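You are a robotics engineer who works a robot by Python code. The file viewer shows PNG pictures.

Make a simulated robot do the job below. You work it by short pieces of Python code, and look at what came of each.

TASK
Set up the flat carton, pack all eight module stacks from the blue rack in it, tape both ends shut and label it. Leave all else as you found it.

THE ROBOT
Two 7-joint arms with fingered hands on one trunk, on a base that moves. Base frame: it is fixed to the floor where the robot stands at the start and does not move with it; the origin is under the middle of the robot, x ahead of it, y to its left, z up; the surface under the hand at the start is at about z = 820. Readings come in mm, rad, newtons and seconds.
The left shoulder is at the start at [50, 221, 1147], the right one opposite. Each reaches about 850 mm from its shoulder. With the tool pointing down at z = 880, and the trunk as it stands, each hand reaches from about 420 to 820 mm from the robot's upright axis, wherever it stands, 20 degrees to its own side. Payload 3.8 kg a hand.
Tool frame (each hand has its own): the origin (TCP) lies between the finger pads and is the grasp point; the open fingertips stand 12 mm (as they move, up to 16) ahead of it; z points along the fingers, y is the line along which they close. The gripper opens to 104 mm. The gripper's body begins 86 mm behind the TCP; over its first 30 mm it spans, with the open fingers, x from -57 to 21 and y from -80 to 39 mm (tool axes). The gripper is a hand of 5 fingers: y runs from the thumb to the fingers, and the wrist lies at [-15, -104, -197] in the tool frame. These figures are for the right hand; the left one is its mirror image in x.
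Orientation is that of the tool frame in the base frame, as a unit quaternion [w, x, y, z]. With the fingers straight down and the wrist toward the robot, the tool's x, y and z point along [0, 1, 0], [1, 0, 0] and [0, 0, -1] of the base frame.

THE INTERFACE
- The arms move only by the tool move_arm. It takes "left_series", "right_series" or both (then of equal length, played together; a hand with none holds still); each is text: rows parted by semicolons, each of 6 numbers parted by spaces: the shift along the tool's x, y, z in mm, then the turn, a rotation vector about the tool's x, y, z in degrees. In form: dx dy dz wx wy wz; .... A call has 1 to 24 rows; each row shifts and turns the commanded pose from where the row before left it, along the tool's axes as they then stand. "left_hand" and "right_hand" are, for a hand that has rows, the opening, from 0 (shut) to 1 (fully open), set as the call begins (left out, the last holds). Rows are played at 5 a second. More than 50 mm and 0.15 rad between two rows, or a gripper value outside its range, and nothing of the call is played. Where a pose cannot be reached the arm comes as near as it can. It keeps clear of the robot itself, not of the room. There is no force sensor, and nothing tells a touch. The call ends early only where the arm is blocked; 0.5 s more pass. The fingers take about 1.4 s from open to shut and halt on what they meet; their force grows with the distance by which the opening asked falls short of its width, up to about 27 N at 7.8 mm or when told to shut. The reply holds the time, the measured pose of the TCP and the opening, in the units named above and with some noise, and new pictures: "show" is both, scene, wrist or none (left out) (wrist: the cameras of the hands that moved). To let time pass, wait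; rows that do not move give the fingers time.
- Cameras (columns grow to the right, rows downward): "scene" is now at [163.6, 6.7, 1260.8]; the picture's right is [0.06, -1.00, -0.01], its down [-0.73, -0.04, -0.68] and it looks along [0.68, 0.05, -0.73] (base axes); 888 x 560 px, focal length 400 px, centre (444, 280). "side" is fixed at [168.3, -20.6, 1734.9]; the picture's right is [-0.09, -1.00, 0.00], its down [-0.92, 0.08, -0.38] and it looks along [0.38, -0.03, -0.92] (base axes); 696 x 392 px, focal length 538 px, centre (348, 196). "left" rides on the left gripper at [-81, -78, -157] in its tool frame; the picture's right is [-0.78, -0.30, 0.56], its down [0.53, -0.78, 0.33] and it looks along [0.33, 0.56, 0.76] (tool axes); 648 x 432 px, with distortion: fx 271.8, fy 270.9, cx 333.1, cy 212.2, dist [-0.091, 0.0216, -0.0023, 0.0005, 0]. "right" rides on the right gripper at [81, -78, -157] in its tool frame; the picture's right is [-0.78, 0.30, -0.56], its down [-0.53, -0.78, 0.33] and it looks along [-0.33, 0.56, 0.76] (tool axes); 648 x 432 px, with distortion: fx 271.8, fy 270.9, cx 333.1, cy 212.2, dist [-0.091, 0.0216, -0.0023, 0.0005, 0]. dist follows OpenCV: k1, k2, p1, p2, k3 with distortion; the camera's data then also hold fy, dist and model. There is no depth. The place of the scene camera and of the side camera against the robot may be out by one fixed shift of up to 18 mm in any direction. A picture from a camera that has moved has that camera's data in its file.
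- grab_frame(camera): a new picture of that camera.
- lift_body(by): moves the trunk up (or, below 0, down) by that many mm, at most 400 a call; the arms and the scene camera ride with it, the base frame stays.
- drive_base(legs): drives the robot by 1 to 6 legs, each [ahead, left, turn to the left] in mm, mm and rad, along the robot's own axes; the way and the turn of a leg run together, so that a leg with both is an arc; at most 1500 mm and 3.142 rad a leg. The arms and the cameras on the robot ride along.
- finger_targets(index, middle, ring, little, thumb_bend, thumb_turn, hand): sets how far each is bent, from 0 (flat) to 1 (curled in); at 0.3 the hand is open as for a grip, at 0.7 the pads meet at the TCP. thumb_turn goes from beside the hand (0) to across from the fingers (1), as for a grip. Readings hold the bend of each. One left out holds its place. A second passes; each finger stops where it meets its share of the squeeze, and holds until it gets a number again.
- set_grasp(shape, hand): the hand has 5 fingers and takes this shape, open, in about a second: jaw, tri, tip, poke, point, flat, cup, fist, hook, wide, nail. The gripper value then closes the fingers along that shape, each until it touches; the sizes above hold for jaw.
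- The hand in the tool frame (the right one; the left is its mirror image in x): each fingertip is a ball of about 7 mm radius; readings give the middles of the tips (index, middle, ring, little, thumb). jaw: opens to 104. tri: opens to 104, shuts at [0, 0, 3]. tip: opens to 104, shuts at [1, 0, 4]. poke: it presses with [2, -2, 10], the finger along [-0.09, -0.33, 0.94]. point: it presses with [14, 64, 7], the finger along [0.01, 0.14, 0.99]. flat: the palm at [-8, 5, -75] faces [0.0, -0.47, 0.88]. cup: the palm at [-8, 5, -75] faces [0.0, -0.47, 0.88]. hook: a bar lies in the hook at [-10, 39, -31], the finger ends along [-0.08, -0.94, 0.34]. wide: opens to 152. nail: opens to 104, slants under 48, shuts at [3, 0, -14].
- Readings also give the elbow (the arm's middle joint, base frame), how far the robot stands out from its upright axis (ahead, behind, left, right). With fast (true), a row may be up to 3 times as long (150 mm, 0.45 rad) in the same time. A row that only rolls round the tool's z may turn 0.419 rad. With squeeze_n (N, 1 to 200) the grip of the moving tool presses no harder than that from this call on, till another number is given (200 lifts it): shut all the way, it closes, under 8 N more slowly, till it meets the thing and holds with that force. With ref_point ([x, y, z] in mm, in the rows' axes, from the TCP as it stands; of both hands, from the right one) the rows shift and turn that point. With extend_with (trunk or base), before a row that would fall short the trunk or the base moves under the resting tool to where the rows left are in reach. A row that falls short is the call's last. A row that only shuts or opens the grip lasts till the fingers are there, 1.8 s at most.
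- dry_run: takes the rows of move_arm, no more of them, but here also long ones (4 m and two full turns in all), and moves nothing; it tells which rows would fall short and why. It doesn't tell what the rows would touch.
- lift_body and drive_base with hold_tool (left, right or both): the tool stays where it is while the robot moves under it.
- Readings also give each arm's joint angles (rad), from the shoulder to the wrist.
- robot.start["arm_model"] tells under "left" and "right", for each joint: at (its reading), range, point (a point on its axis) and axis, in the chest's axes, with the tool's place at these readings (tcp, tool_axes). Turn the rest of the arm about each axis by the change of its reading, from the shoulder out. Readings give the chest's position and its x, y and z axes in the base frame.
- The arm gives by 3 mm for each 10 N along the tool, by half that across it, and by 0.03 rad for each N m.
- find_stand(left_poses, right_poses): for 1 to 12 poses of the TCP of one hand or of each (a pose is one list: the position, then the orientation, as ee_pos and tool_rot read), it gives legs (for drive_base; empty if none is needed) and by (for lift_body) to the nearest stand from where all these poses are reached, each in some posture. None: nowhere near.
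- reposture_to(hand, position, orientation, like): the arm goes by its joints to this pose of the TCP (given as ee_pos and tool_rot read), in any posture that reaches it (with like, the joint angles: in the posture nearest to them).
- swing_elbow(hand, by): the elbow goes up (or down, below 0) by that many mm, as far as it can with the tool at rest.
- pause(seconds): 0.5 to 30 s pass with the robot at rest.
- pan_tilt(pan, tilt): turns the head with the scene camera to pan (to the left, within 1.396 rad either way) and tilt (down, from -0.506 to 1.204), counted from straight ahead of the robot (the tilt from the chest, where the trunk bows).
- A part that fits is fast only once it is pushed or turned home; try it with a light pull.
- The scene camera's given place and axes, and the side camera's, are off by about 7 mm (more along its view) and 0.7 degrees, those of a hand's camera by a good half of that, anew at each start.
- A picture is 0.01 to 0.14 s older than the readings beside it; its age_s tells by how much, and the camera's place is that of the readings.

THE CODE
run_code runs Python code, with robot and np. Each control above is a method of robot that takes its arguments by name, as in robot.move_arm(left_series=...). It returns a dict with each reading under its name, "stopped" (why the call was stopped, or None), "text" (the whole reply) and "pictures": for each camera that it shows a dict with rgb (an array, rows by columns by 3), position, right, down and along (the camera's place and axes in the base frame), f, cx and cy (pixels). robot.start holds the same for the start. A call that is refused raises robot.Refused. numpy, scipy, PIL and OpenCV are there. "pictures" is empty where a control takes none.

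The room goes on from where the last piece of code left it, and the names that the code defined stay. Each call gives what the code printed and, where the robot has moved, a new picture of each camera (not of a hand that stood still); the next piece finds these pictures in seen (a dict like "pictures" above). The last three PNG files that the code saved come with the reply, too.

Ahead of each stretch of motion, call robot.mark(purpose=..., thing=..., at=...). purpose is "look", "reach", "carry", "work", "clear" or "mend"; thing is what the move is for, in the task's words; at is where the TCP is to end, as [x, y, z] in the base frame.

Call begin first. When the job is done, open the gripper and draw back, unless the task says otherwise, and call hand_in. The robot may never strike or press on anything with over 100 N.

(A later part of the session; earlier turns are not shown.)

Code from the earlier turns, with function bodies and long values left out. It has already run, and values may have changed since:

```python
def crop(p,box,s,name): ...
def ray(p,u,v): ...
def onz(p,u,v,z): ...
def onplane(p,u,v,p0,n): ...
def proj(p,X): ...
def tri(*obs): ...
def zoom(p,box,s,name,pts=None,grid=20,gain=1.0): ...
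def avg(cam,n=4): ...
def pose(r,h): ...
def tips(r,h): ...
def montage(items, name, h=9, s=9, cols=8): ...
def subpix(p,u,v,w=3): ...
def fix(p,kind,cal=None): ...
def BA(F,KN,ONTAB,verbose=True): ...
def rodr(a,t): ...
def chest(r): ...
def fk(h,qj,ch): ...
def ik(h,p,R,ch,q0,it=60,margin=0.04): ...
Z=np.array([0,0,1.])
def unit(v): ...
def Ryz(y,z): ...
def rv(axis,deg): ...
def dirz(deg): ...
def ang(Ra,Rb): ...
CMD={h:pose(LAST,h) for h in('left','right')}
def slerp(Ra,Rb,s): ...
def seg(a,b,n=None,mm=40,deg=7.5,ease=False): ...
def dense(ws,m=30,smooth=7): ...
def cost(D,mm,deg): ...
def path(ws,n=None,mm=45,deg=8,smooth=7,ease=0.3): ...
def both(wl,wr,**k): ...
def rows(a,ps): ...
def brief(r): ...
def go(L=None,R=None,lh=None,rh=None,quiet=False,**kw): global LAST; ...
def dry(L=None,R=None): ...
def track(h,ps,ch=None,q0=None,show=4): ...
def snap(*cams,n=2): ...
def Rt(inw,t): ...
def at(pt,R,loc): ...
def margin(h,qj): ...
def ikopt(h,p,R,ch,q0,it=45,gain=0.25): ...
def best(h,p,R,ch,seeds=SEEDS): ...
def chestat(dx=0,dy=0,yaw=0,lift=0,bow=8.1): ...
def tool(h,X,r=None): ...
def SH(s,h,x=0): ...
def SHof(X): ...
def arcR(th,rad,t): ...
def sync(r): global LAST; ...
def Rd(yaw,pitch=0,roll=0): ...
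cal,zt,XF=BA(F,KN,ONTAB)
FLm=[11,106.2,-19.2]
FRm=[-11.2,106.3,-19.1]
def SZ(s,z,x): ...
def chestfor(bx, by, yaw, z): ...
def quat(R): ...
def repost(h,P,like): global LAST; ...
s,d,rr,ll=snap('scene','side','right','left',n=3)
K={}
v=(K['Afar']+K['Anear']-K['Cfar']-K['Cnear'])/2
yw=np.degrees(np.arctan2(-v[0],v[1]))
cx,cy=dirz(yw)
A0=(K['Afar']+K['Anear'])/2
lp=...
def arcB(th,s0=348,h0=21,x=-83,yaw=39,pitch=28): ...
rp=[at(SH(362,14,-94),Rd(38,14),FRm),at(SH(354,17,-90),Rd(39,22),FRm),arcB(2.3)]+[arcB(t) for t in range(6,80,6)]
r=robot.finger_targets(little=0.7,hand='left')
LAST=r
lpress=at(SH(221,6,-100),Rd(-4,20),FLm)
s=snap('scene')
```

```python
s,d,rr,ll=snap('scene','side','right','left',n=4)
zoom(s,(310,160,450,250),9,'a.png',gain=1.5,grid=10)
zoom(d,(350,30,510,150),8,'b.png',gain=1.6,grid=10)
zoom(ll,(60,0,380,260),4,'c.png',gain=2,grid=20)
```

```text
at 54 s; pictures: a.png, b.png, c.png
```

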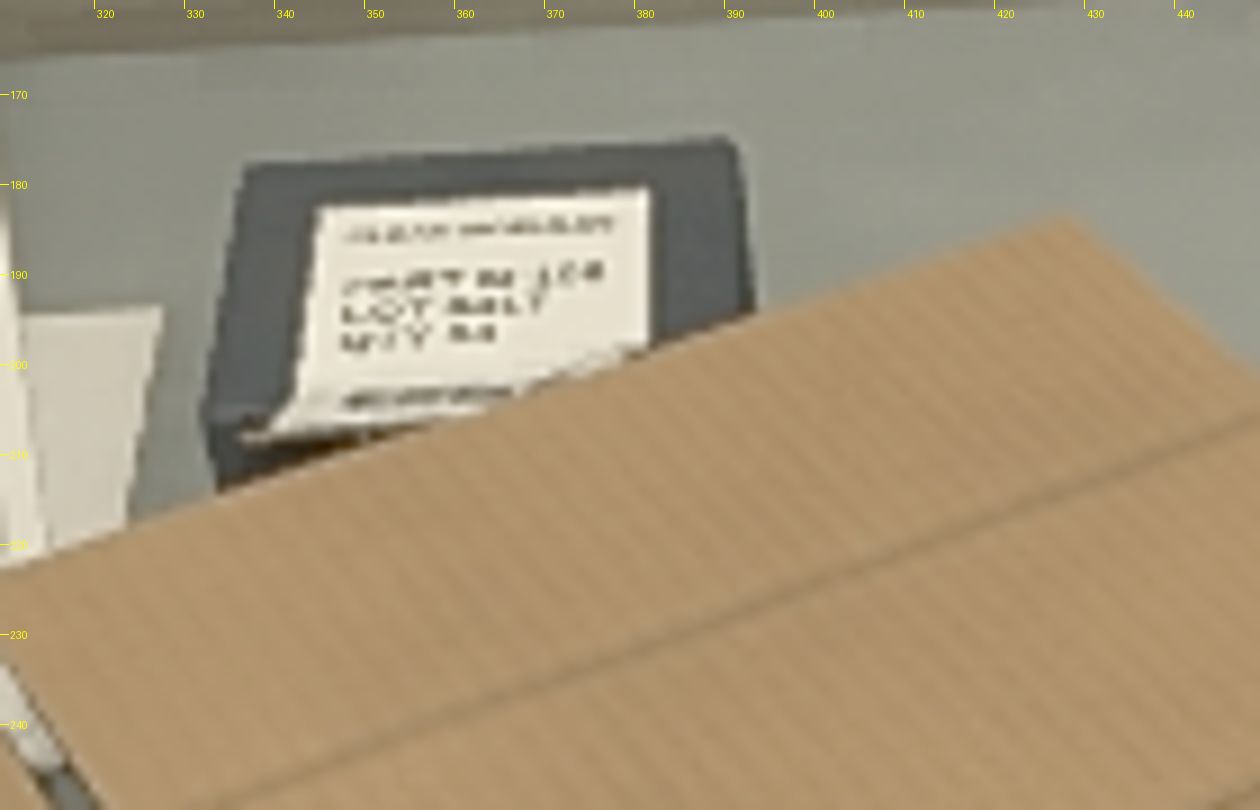

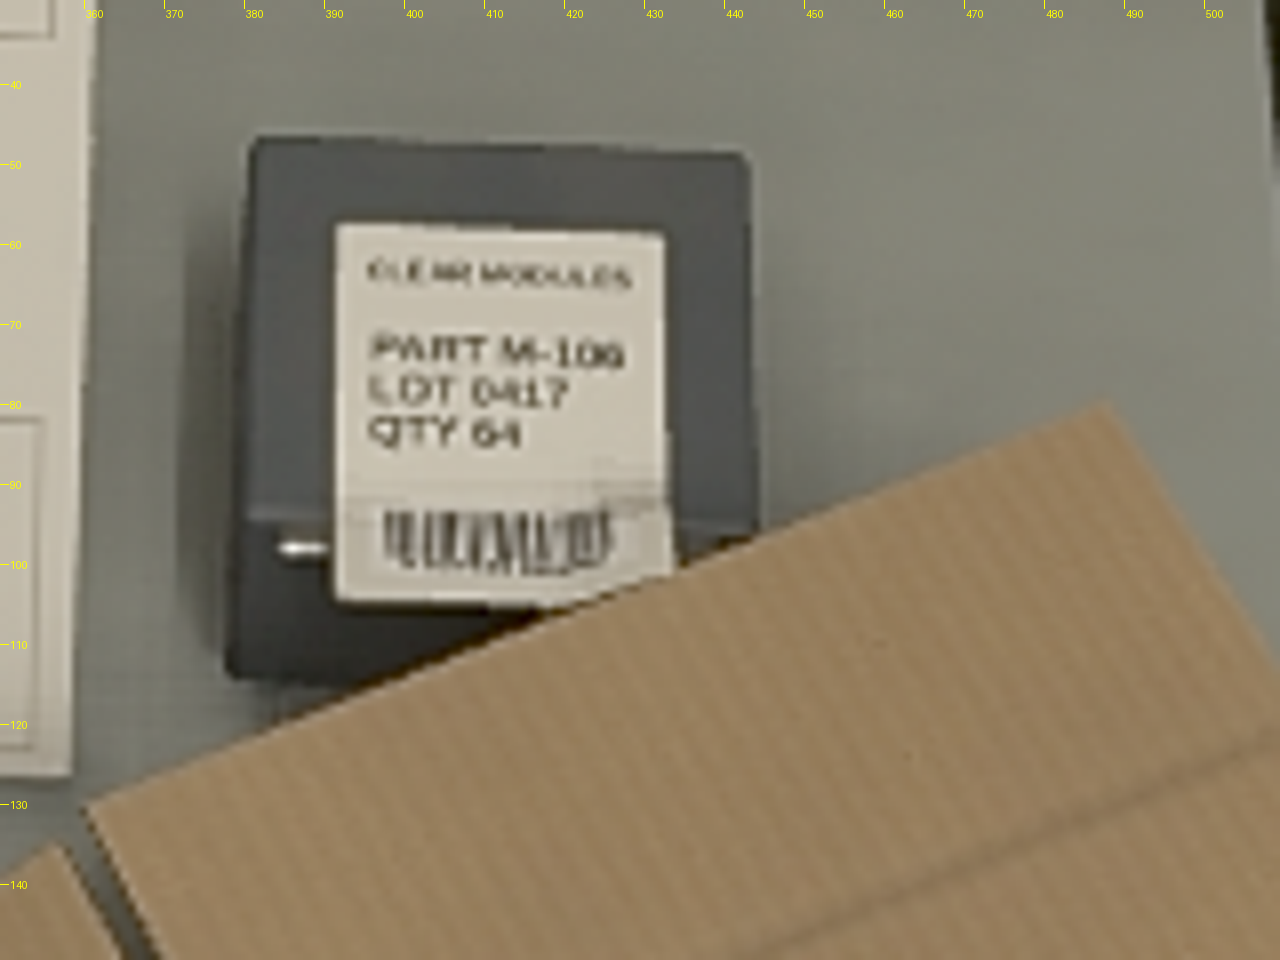

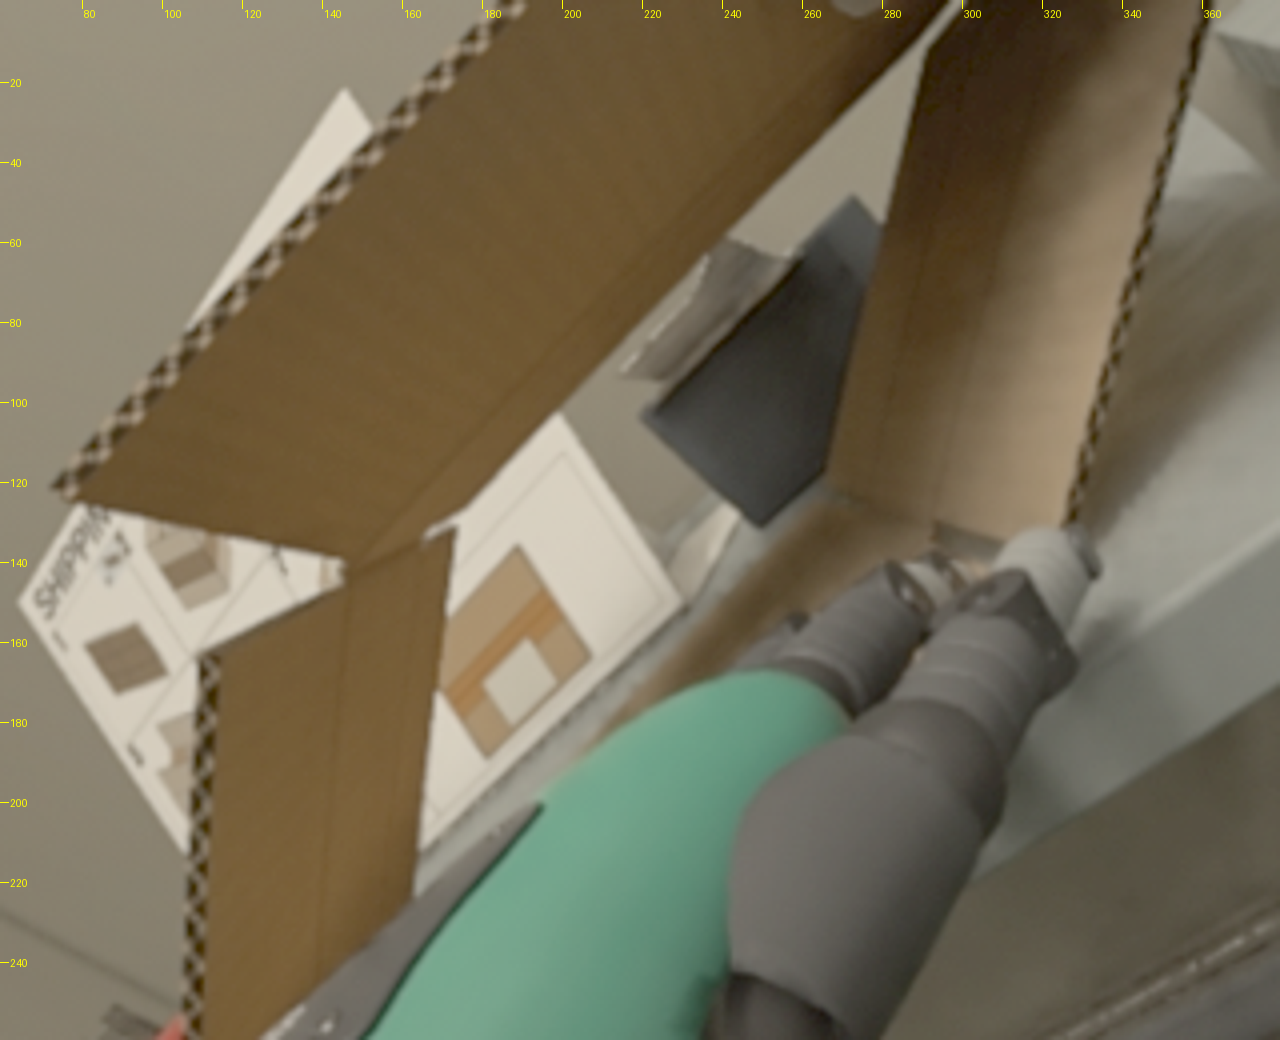

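```python
for nm,o in[('labNL',[(s,338,208),(d,391.5,104.5),(ll,215,92)]),('farR',[(s,428,183),(d,488,79.5)]),('farL',[(s,305.5,223.5),(d,359.5,130),(ll,175,127)]),('Bfar',[(s,321,255),(d,382,176.5)]),('Bnear',[(s,344,290),(d,409.5,226.5)]),('Cfar',[(s,453.5,204),(d,514,118)]),('Cnear',[(s,488.5,231),(d,545.5,164.5)]),('Afar',[(s,243,332),(d,301,231.5)]),('Anear',[(s,258,375),(d,323,277.5)])]:
    K[nm],e=tri(*o); print(nm,K[nm],e,SHof(K[nm]))
print(XF['labBL'],XF['labBR'],onz(d,377.7,114,820),onz(d,438,116.5,820),onz(d,380.5,94.5,896),onz(d,444.5,96,896))
zoom(d,(270,70,600,340),4,'b.png',gain=1.6,grid=10,pts=proj(d,[K[k] for k in('Bfar','Bnear','Cfar','Cnear','Afar','Anear')]))
```

```text
labNL [ 682.6 -129.1  909.6] [4.1, 1.3, 5.0] [[211.2  89.6 174.3]]
farR [ 713.3 -306.   918.9] [0.2, 0.2] [[389.5  98.9 152.9]]
farL [630.  -66.3 918.1] [2.6, 0.5, 2.1] [[136.   98.1 142. ]]
Bfar [536.9 -94.6 920.3] [0.8, 0.8] [[136.3 100.3  44.7]]
Bnear [ 443.6 -127.6  925.7] [1.5, 1.5] [[141.1 105.7 -54.2]]
Cfar [ 631.7 -337.8  916.9] [0.0, 0.0] [[396.5  96.9  65.6]]
Cnear [ 539.5 -375.6  914.4] [1.6, 1.6] [[406.2  94.4 -33.5]]
Afar [483.2  49.7 830. ] [0.1, 0.1] [[-17.3  10.   34.8]]
Anear [396.4  17.7 828. ] [1.9, 1.9] [[-11.6   8.  -57.6]]
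[ 679.1 -128.1  895. ] [ 670.  -204.5  894.1] [ 717.4 -111.6  820. ] [ 702.  -228.8  820. ] [ 712.6 -112.5  896. ] [ 699.7 -228.8  896. ]
at 54 s; pictures: b.png
```

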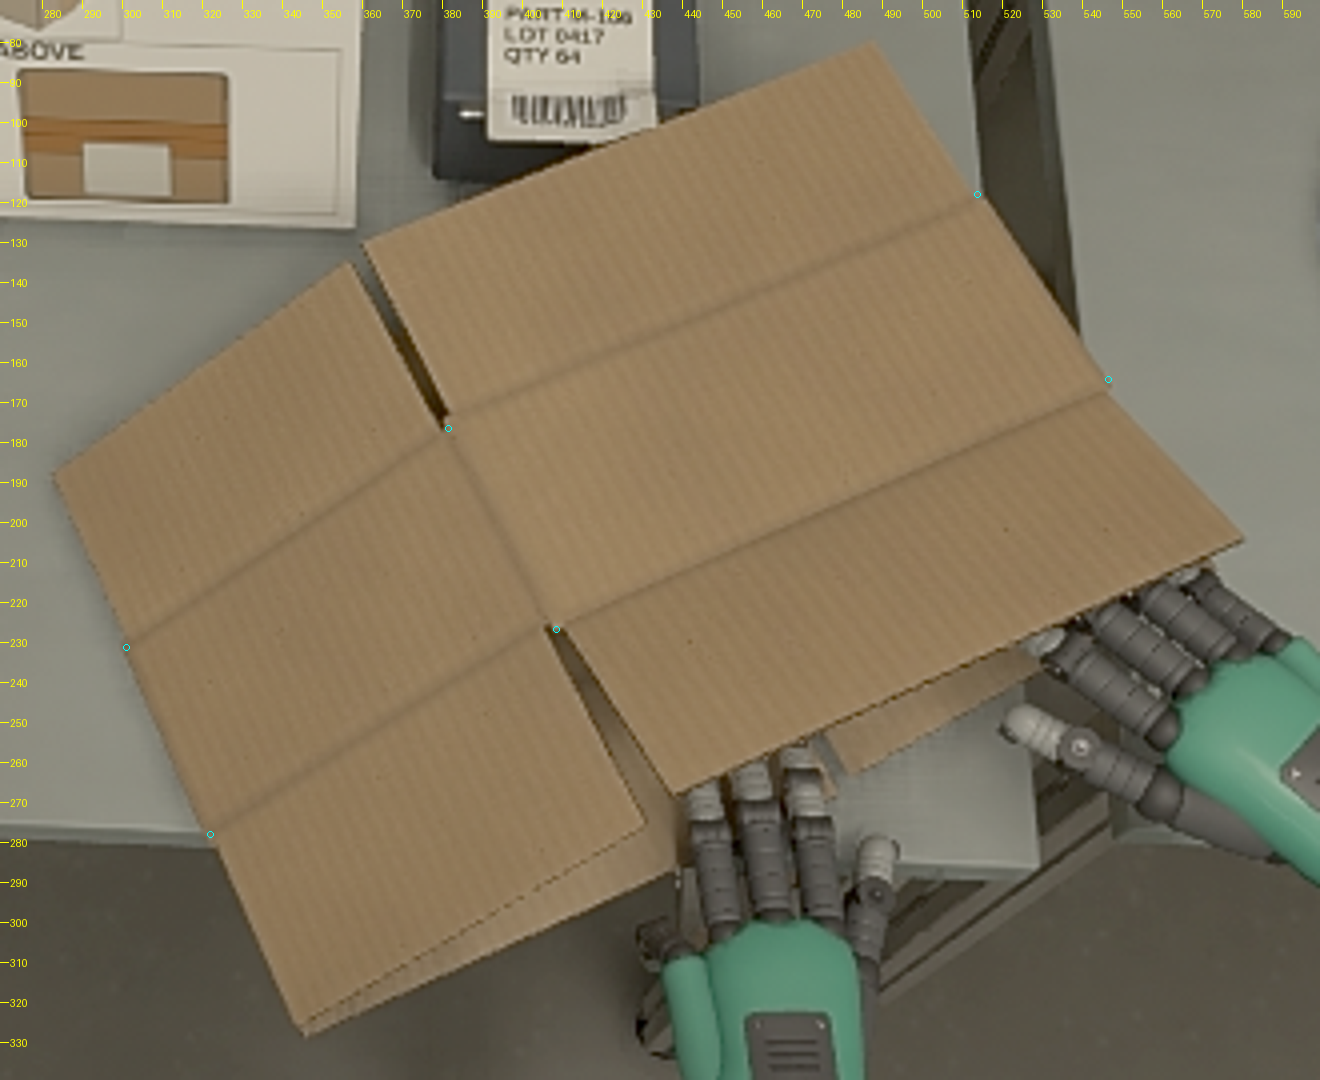

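```python
def rigid(P,piv,yaw,shift):
    R=rv(Z,yaw); return (piv+R@(P[0]-piv)+np.array(shift,float),R@P[1])
piv=SH(215,0,-103)
Ls=[rigid(CMD['left'],piv,-1.5*i,-cx*3.5*i) for i in range(1,5)]; Rs=[rigid(CMD['right'],piv,-1.5*i,-cx*3.5*i) for i in range(1,5)]
robot.mark(purpose="mend",thing="carton, away from the label",at=[float(x) for x in Ls[-1][0]])
go(Ls,Rs)
s,d,rr,ll=snap('scene','side','right','left',n=3)
zoom(s,(310,160,450,250),7,'a.png',gain=1.5,grid=10)
zoom(d,(350,30,510,150),6,'b.png',gain=1.6,grid=10)
```

```text
left [ 315.  -216.1  771.8] err [0.  0.3 0.2] 0.7deg w 39.2 q [0.67, 0.46, -1.5, 1.76, -0.39, -1.26, 1.6] elb [114.0, 142.0, 1004.0]
right [ 367.1 -356.9  856.6] err [-0.1 -0.3 -1.4] 0.5deg w 95.9 q [0.63, 1.03, -1.09, 1.81, 0.86, -0.16, 0.15] elb [-50.0, -625.0, 1092.0]
t 55.0 stopped None chest [-128.2, -152.1, 1231.2] base [-118.3, -151.8, -0.131]
at 55 s; pictures: scene, right, left, side, a.png, b.png
```

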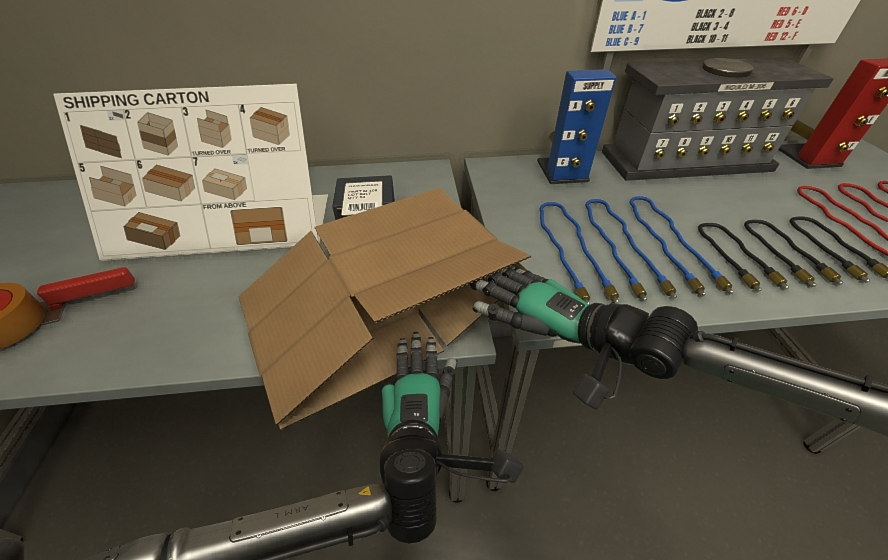

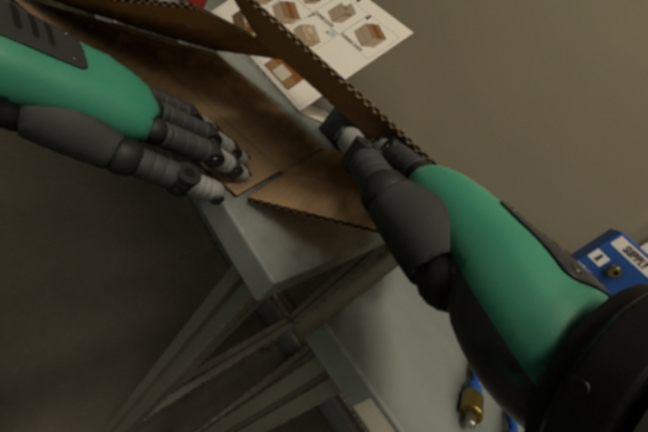

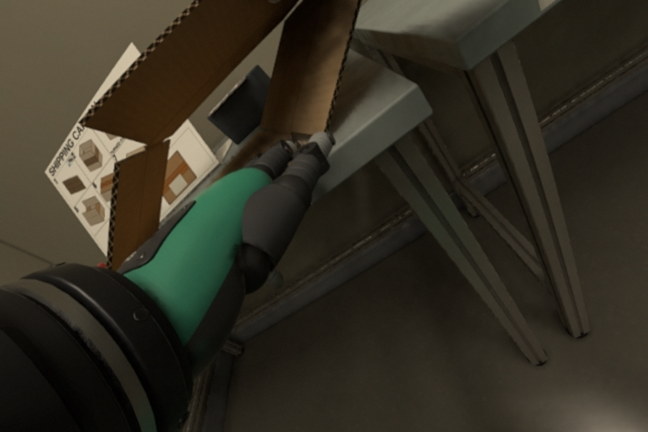

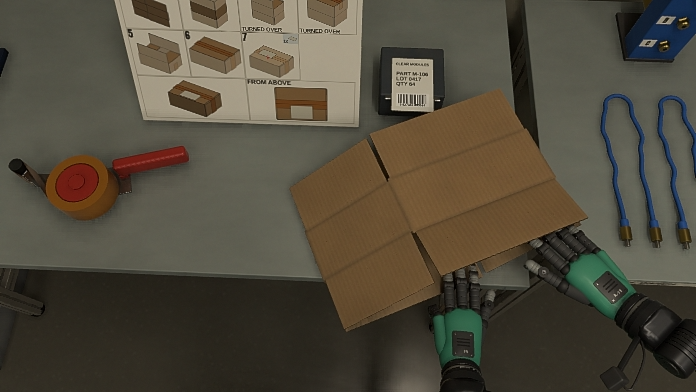

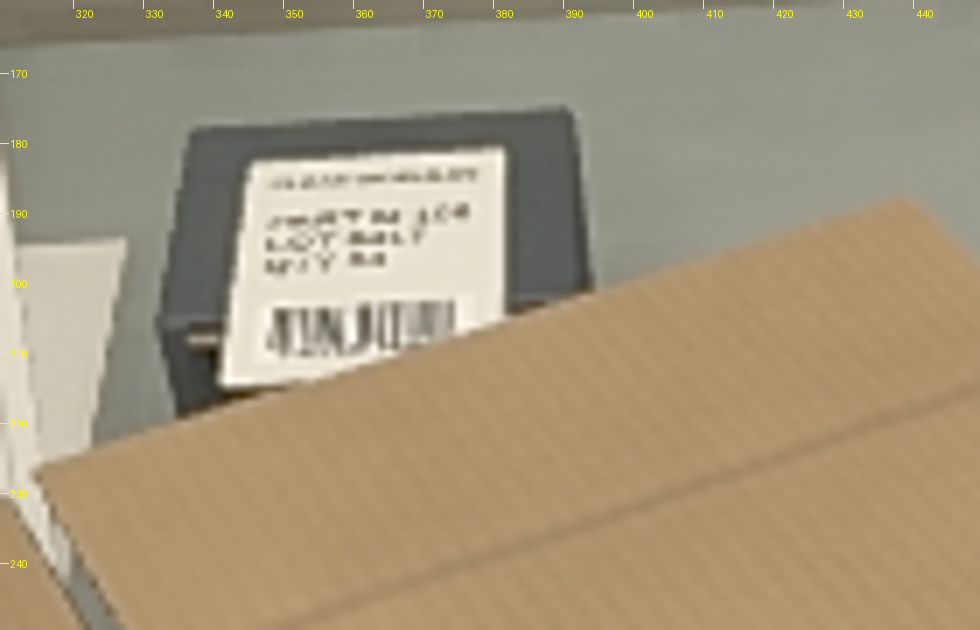

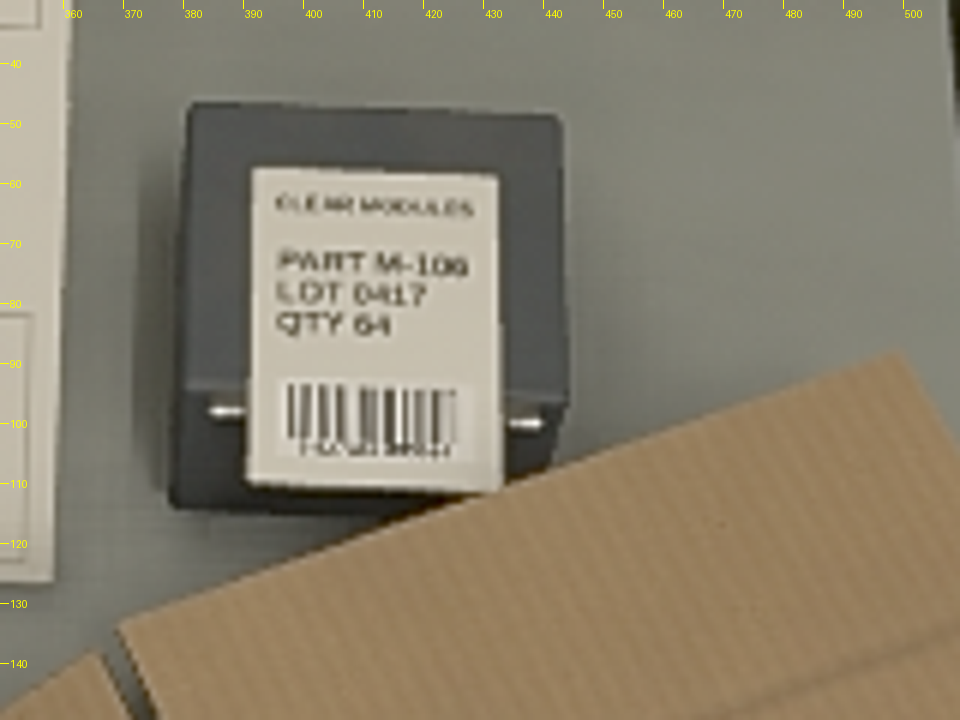

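```python
cx,cy=dirz(16.5); piv=tips(LAST,'left')[1].copy(); piv[2]=820
L0_,R0_=CMD['left'],CMD['right']; th0=np.radians(32)
Ls=[];Rs=[]
N=9
for i in range(1,N+1):
    f=i/N; th=np.radians(32+43*f); g=min(1,f*1.6)
    dR=cy*180*(np.cos(th0)-np.cos(th))+Z*180*(np.sin(th)-np.sin(th0))
    Ls.append(rigid(L0_,piv,-12*g,np.array([0,25.,0])*g)); Rs.append(rigid((R0_[0]+dR,R0_[1]),piv,-12*g,np.array([0,25.,0])*g))
track('left',Ls,show=8); track('right',Rs,show=3)
print('cams',[np.linalg.norm(l[0]+l[1]@[-81,-78,-157]-r_[0]-r_[1]@[81,-78,-157]).round() for l,r_ in zip(Ls,Rs)])
robot.mark(purpose="work",thing="open the flat carton",at=[float(x) for x in Rs[-1][0]])
go(Ls,Rs)
```

```text
left 0 [ 315.2 -208.5  771.6] [0.67, 0.5, -1.5, 1.79, -0.37, -1.21, 1.58] e 0 0 elb [ 110.  155. 1008.] wr [ 156. -159.  921.]
left 8 [ 317.8 -172.   771.6] [0.66, 0.7, -1.48, 1.88, -0.37, -0.97, 1.5] e 0 0 elb [ 100.  207. 1030.] wr [170. -96. 921.]
right 0 [ 360.  -342.3  870.4] [0.43, 0.98, -0.86, 1.91, 0.66, -0.28, 0.27] e 0 0 elb [ -67. -615. 1066.] wr [ 209. -450.  996.]
right 3 [ 341.9 -291.9  902.7] [0.21, 0.77, -0.64, 2.11, 0.29, -0.6, 0.46] e 0 0 elb [ -88. -574. 1014.] wr [ 180. -382. 1028.]
right 6 [ 333.6 -242.4  926.3] [0.2, 0.59, -0.66, 2.18, 0.09, -0.82, 0.51] e 0 0 elb [ -80. -529.  981.] wr [ 166. -323. 1051.]
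right 8 [ 331.4 -214.2  936.5] [0.23, 0.5, -0.71, 2.19, 0.03, -0.89, 0.51] e 0 0 elb [ -70. -508.  971.] wr [ 164. -295. 1062.]
cams [np.float64(119.0), np.float64(120.0), np.float64(123.0), np.float64(126.0), np.float64(129.0), np.float64(133.0), np.float64(137.0), np.float64(142.0), np.float64(146.0)]
left [ 318.9 -171.3  772.2] err [1.1 0.7 0.6] 0.9deg w 38.7 q [0.71, 0.7, -1.54, 1.87, -0.39, -0.98, 1.57] elb [106.0, 205.0, 1037.0]
right [ 331.  -213.2  934.7] err [-0.4  1.  -1.8] 0.2deg w 95.9 q [0.19, 0.47, -0.68, 2.18, 0.02, -0.89, 0.47] elb [-74.0, -498.0, 967.0]
t 57.3 stopped None chest [-128.8, -152.0, 1233.3] base [-118.3, -151.8, -0.131]
at 57 s; pictures: scene, right, left, side
```

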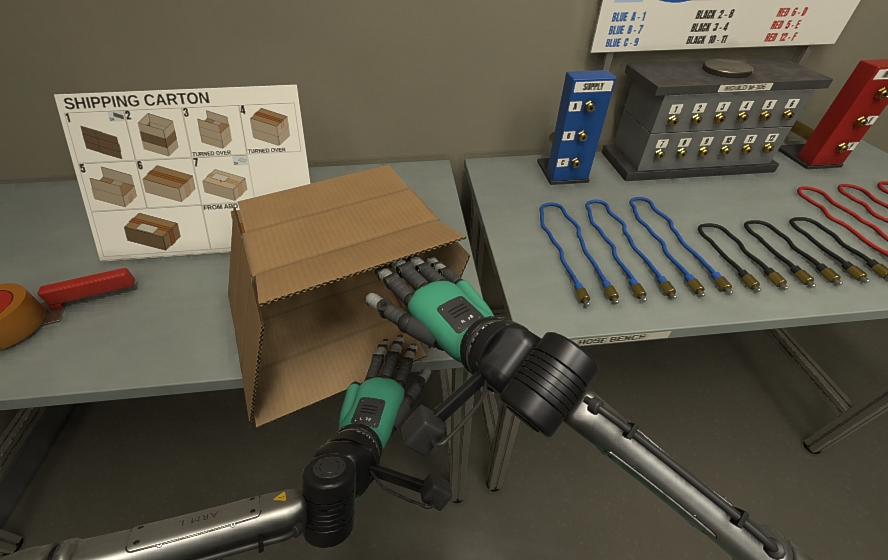

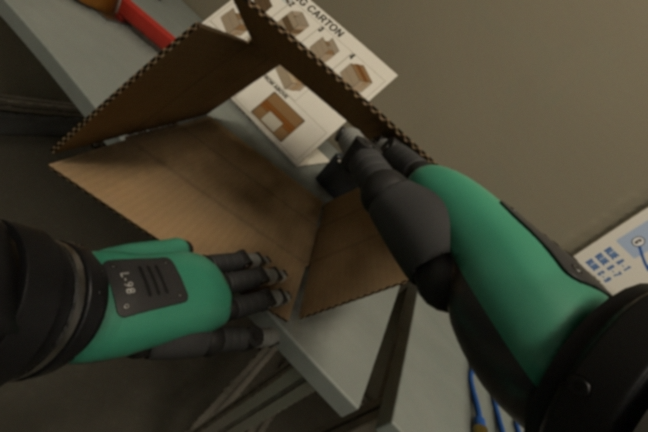

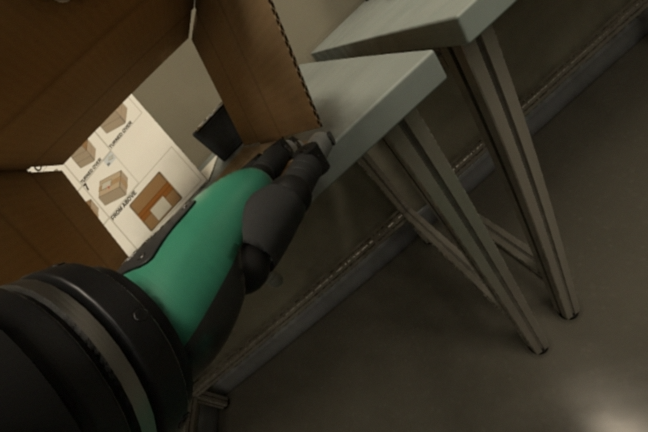

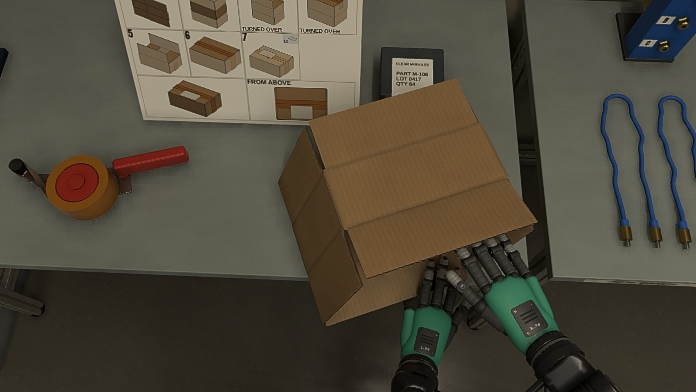

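```python
s,d,rr,ll=snap('scene','side','right','left',n=3)
zoom(s,(220,155,490,435),4.2,'a.png',gain=1.5,grid=10)
zoom(d,(270,70,550,335),4.2,'b.png',gain=1.6,grid=10)
zoom(rr,(30,0,440,340),3.2,'c.png',gain=2,grid=20)
```

```text
at 57 s; pictures: a.png, b.png, c.png
```

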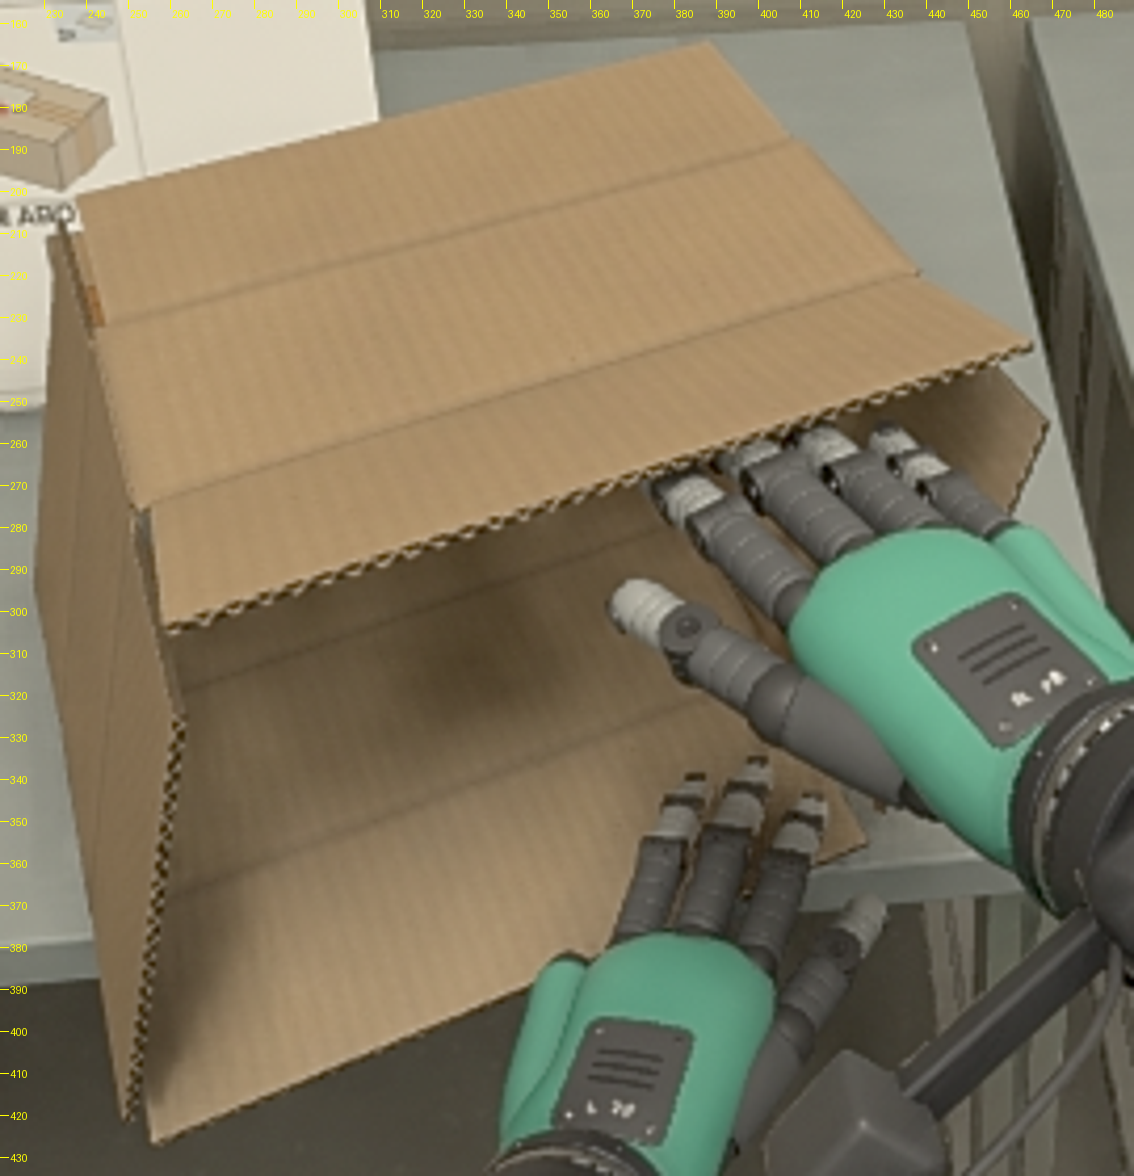

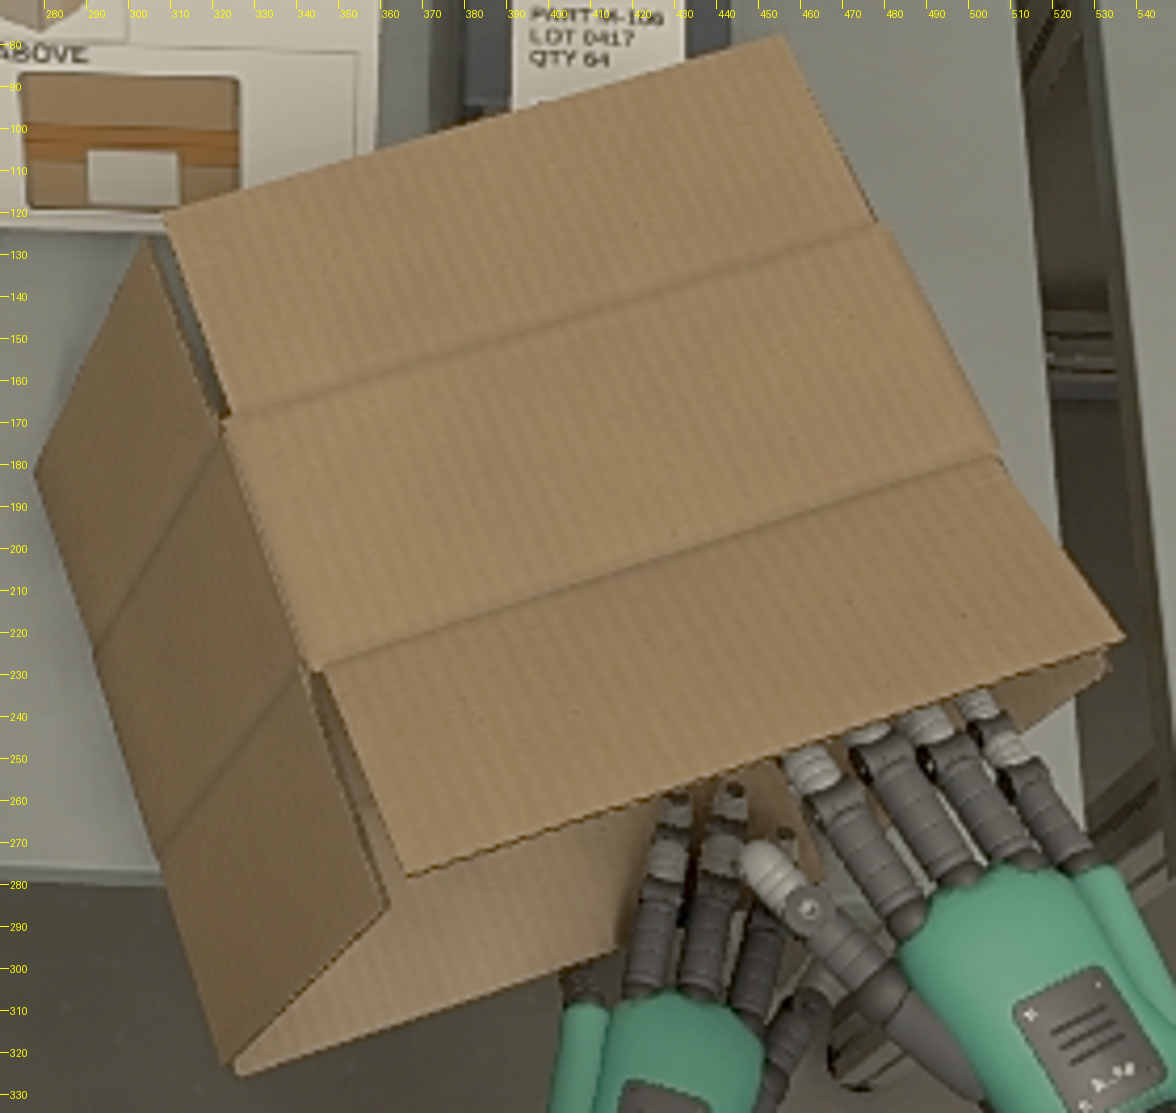

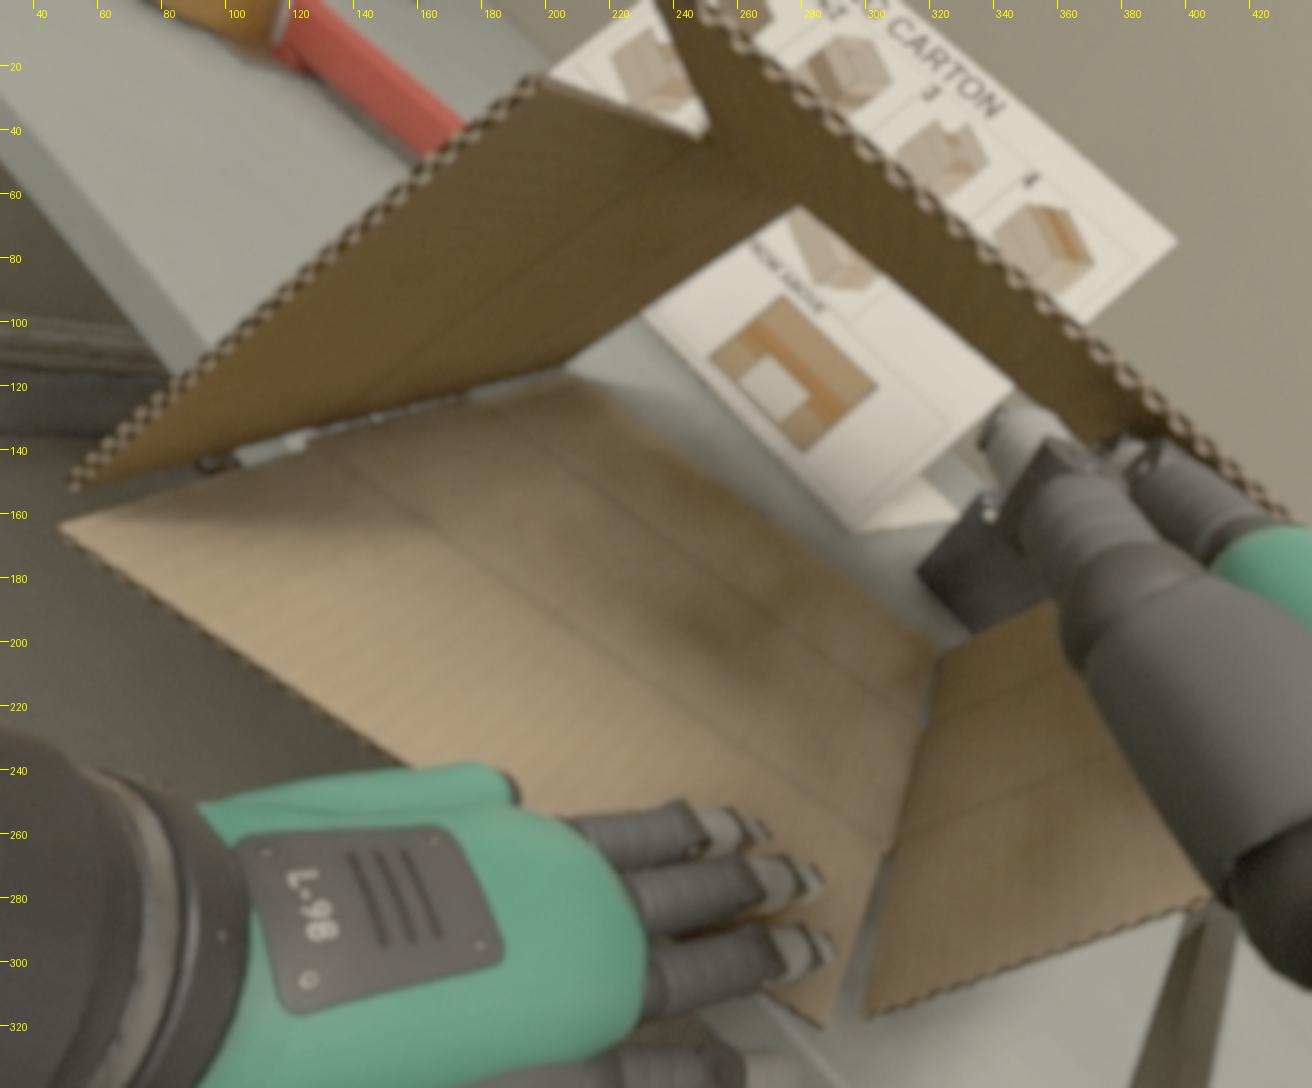

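```python
K={}
for nm,o in[('Bfar',[(s,243,233),(d,324,169)]),('Bnear',[(s,254,275),(d,345,228.5)]),('Cfar',[(s,410.5,187.5),(d,479,122.5)]),('Cnear',[(s,438,219),(d,507.5,177)]),('farL',[(s,237.5,201),(d,307.7,119.7)]),('farR',[(s,388,164.5),(d,455,77.5)]),('lipL',[(s,258,303.5),(d,366,277.7)]),('lipR',[(s,465,236),(d,537,220.5)]),
 ('ABnb',[(s,249.5,421),(d,322.5,322.5),(rr,50,152)]),('ABnt',[(s,262.5,325),(d,361.5,285),(rr,196,22)]),('DAnl',[(s,256,426),(d,326,325),(rr,47.5,164)]),('DAnr',[(s,426,355.5),(rr,287,320)]),('ABfb',[(s,227.5,293),(d,277.3,181.5),(rr,205,114)]),('ABft',[(s,231,211),(d,304,126.5)]),('CDnt',[(s,469,255.5),(d,533.5,228)])]:
    K[nm],e=tri(*o); print(nm,K[nm],e)
v=K['Bfar']+K['Bnear']-K['Cfar']-K['Cnear']; yw=np.degrees(np.arctan2(-v[0],v[1])); print(yw)
cx,cy=dirz(yw); A0=(K['ABfb']+K['ABnb'])/2; A0[2]=820
for k in K: print(k,SHof(K[k]))
print(SHof(tips(LAST,'left')),SHof(tips(LAST,'right')),SHof(XF['tabNR']),SHof([XF['labBL'],XF['labBR'],XF['signBR']]))
```

```text
Bfar [524.4  -0.6 992.5] [0.3, 0.3]
Bnear [425.5 -25.5 995.3] [0.4, 0.4]
Cfar [ 585.6 -251.8  992.9] [1.2, 1.2]
Cnear [ 487.  -276.5  995.5] [0.4, 0.4]
farL [613.9  19.  991.6] [0.5, 0.5]
farR [ 673.6 -227.1  991.5] [0.5, 0.5]
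lipL [ 343.2  -47.2 1024.7] [0.2, 0.2]
lipR [ 405.3 -294.5 1023.1] [0.0, 0.0]
ABnb [320.4  22.  832.6] [0.5, 0.5, 0.8]
ABnt [340.  -41.8 994.7] [1.2, 0.8, 0.9]
DAnl [316.9  16.7 823.7] [0.3, 0.8, 0.8]
DAnr [ 370.6 -228.7  830.6] [0.5, 0.5]
ABfb [587.5  89.9 823.5] [2.4, 0.8, 1.8]
ABft [606.2  28.6 981.4] [2.6, 2.6]
CDnt [ 405.8 -301.1  988.2] [0.3, 0.3]
13.727735642026206
Bfar [[ 71.7 172.5  55. ]]
Bnear [[ 72.4 175.3 -46.9]]
Cfar [[330.3 172.9  54.9]]
Cnear [[330.9 175.5 -46.8]]
farL [[ 73.9 171.6 146.6]]
farR [[327.1 171.5 146.2]]
lipL [[  74.   204.7 -132. ]]
lipR [[ 328.9  203.1 -130.4]]
ABnb [[   1.3   12.6 -137.8]]
ABnt [[  68.   174.7 -133.9]]
DAnl [[   5.6    3.7 -142.5]]
DAnr [[ 256.8   10.6 -148.5]]
ABfb [[ -1.3   3.5 137.8]]
ABft [[ 62.7 161.4 141.4]]
CDnt [[ 335.4  168.2 -131.4]]
[[ 245.6    9.8 -126.2]
 [ 232.6   11.2 -101.7]
 [ 210.7    9.9  -98.2]
 [ 149.5  -33.  -154.3]
 [ 242.7   16.2 -179.3]] [[ 212.8  180.5 -111.8]
 [ 232.6  182.6  -97.7]
 [ 255.9  181.7 -104.1]
 [ 279.6  178.8 -126.6]
 [ 187.7  183.4 -161.5]] [[ 358.3   -0.7 -189.3]] [[232.3  75.  175. ]
 [304.3  74.1 148. ]
 [178.3   5.3 198.4]]
at 57 s; pictures: none, as the robot has not moved
```

```python
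L1=at(SH(225,45,-185),Rd(-22,18),FLm); R1=at(SH(250,168,-190),Rd(22,22),FRm)
Lpre=(SH(-50,100,5),Rt(-cy,88)); Rpre=(SH(370,100,5),Rt(cy,88))
L2=(SH(20,90,-260),slerp(L1[1],Lpre[1],0.3)); L3=(SH(-110,110,-150),slerp(L1[1],Lpre[1],0.7))
R2=(SH(390,130,-250),slerp(R1[1],Rpre[1],0.3)); R3=(SH(430,115,-130),slerp(R1[1],Rpre[1],0.7))
La,Ra=both([CMD['left'],(CMD['left'][0]+Z*18,CMD['left'][1]),L1],[CMD['right'],(CMD['right'][0]-Z*10,CMD['right'][1]),R1],mm=30,smooth=4)
ql,_,_=track('left',La,show=20); qr,_,_=track('right',Ra,show=20)
Lb,Rb=both([L1,L2,L3,Lpre],[R1,R2,R3,Rpre],smooth=14)
ql,w,m=track('left',Lb,q0=ql,show=3); print(w,m); qr,w,m=track('right',Rb,q0=qr,show=3); print(w,m)
```

```text
left 0 [ 314.  -172.5  787.9] [0.73, 0.72, -1.53, 1.93, -0.33, -1.01, 1.52] e 0 0 elb [ 109.  210. 1043.] wr [166. -96. 938.]
left 4 [ 235.3 -181.1  813.9] [0.63, 0.73, -1.55, 2.16, -0.38, -1.22, 1.47] e 0 0 elb [  89.  216. 1031.] wr [  92. -107.  969.]
right 0 [ 320.4 -219.2  927. ] [0.16, 0.5, -0.68, 2.2, 0.03, -0.87, 0.47] e 0 0 elb [ -87. -505.  969.] wr [ 155. -299. 1054.]
right 4 [ 239.7 -255.8  930.5] [-0.05, 0.73, -0.58, 2.47, 0.08, -0.94, 0.52] e 0 0 elb [-144. -557. 1001.] wr [  87. -334. 1074.]
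left 0 [ 232.1 -163.6  824.7] [0.61, 0.81, -1.51, 2.23, -0.32, -1.22, 1.51] e 0 0 elb [  82.  235. 1041.] wr [ 94. -89. 984.]
left 3 [ 220.4 -101.3  863.1] [0.57, 1.11, -1.36, 2.45, -0.08, -1.13, 1.69] e 0 0 elb [  53.  298. 1099.] wr [ 101.  -21. 1035.]
left 6 [210.1 -29.7 905. ] [0.56, 1.53, -1.17, 2.47, 0.46, -0.69, 1.77] e 23 5 elb [   8.  346. 1201.] wr [ 146.   77. 1071.]
left 9 [234.2  31.1 917.4] [0.51, 1.8, -1.06, 2.44, 0.92, -0.46, 1.78] e 0 0 elb [ -26.  350. 1273.] wr [ 160.  145. 1095.]
left 12 [263.9  90.7 925.2] [0.47, 1.85, -1.02, 2.17, 1.98, -0.43, 1.1] e 0 0 elb [ -30.  348. 1288.] wr [ 205.  227. 1092.]
left 15 [312.  123.3 928.2] [0.57, 1.69, -1.04, 1.87, 2.31, -0.71, 1.08] e 0 0 elb [ -13.  351. 1247.] wr [ 260.  282. 1078.]
left 18 [386.1 113.7 923.7] [0.63, 1.4, -0.95, 1.54, 2.28, -0.94, 1.37] e 0 0 elb [  31.  336. 1177.] wr [ 333.  288. 1053.]
left 21 [446.9 105.7 920. ] [0.72, 1.15, -0.91, 1.24, 2.27, -1.1, 1.57] e 0 0 elb [  73.  304. 1132.] wr [ 386.  290. 1031.]
7.523448457698579 0.040000000000000036
right 0 [ 246.9 -270.   932.7] [-0.01, 0.75, -0.53, 2.46, 0.2, -0.98, 0.54] e 0 0 elb [-135. -563. 1005.] wr [ 101. -347. 1083.]
right 3 [ 272.4 -320.5  940.5] [0.12, 0.79, -0.38, 2.35, 0.58, -1.13, 0.6] e 0 0 elb [-107. -580. 1020.] wr [ 152. -398. 1112.]
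right 6 [ 303.8 -374.6  948.3] [0.3, 0.79, -0.3, 2.1, 0.91, -1.31, 0.64] e 0 0 elb [ -68. -585. 1031.] wr [ 218. -461. 1136.]
right 9 [ 350.2 -386.   944.5] [0.58, 0.66, -0.39, 1.74, 1.04, -1.5, 0.75] e 0 0 elb [  -1. -563. 1037.] wr [ 303. -489. 1138.]
right 12 [ 399.5 -390.1  938.6] [0.84, 0.5, -0.47, 1.25, 1.13, -1.62, 0.83] e 0 0 elb [  65. -531. 1062.] wr [ 388. -516. 1123.]
right 15 [ 450.9 -376.1  932.3] [1.22, 0.24, -0.54, 0.43, 1.16, -1.62, 0.76] e 0 0 elb [ 145. -466. 1138.] wr [ 465. -528. 1096.]
right 18 [ 503.5 -335.6  925.5] [0.86, 0.53, -0.71, 1.32, 1.46, -1.73, 1.47] e 167 9 elb [  66. -533. 1065.] wr [ 384. -456. 1098.]
right 21 [ 546.6 -302.3  920. ] [1.45, -0.11, -0.98, 0.37, 1.66, -1.71, 0.9] e 249 43 elb [ 172. -359. 1196.] wr [ 494. -292. 1192.]
97.09978335537137 0.04000000000000001
at 57 s; pictures: none, as the robot has not moved
```

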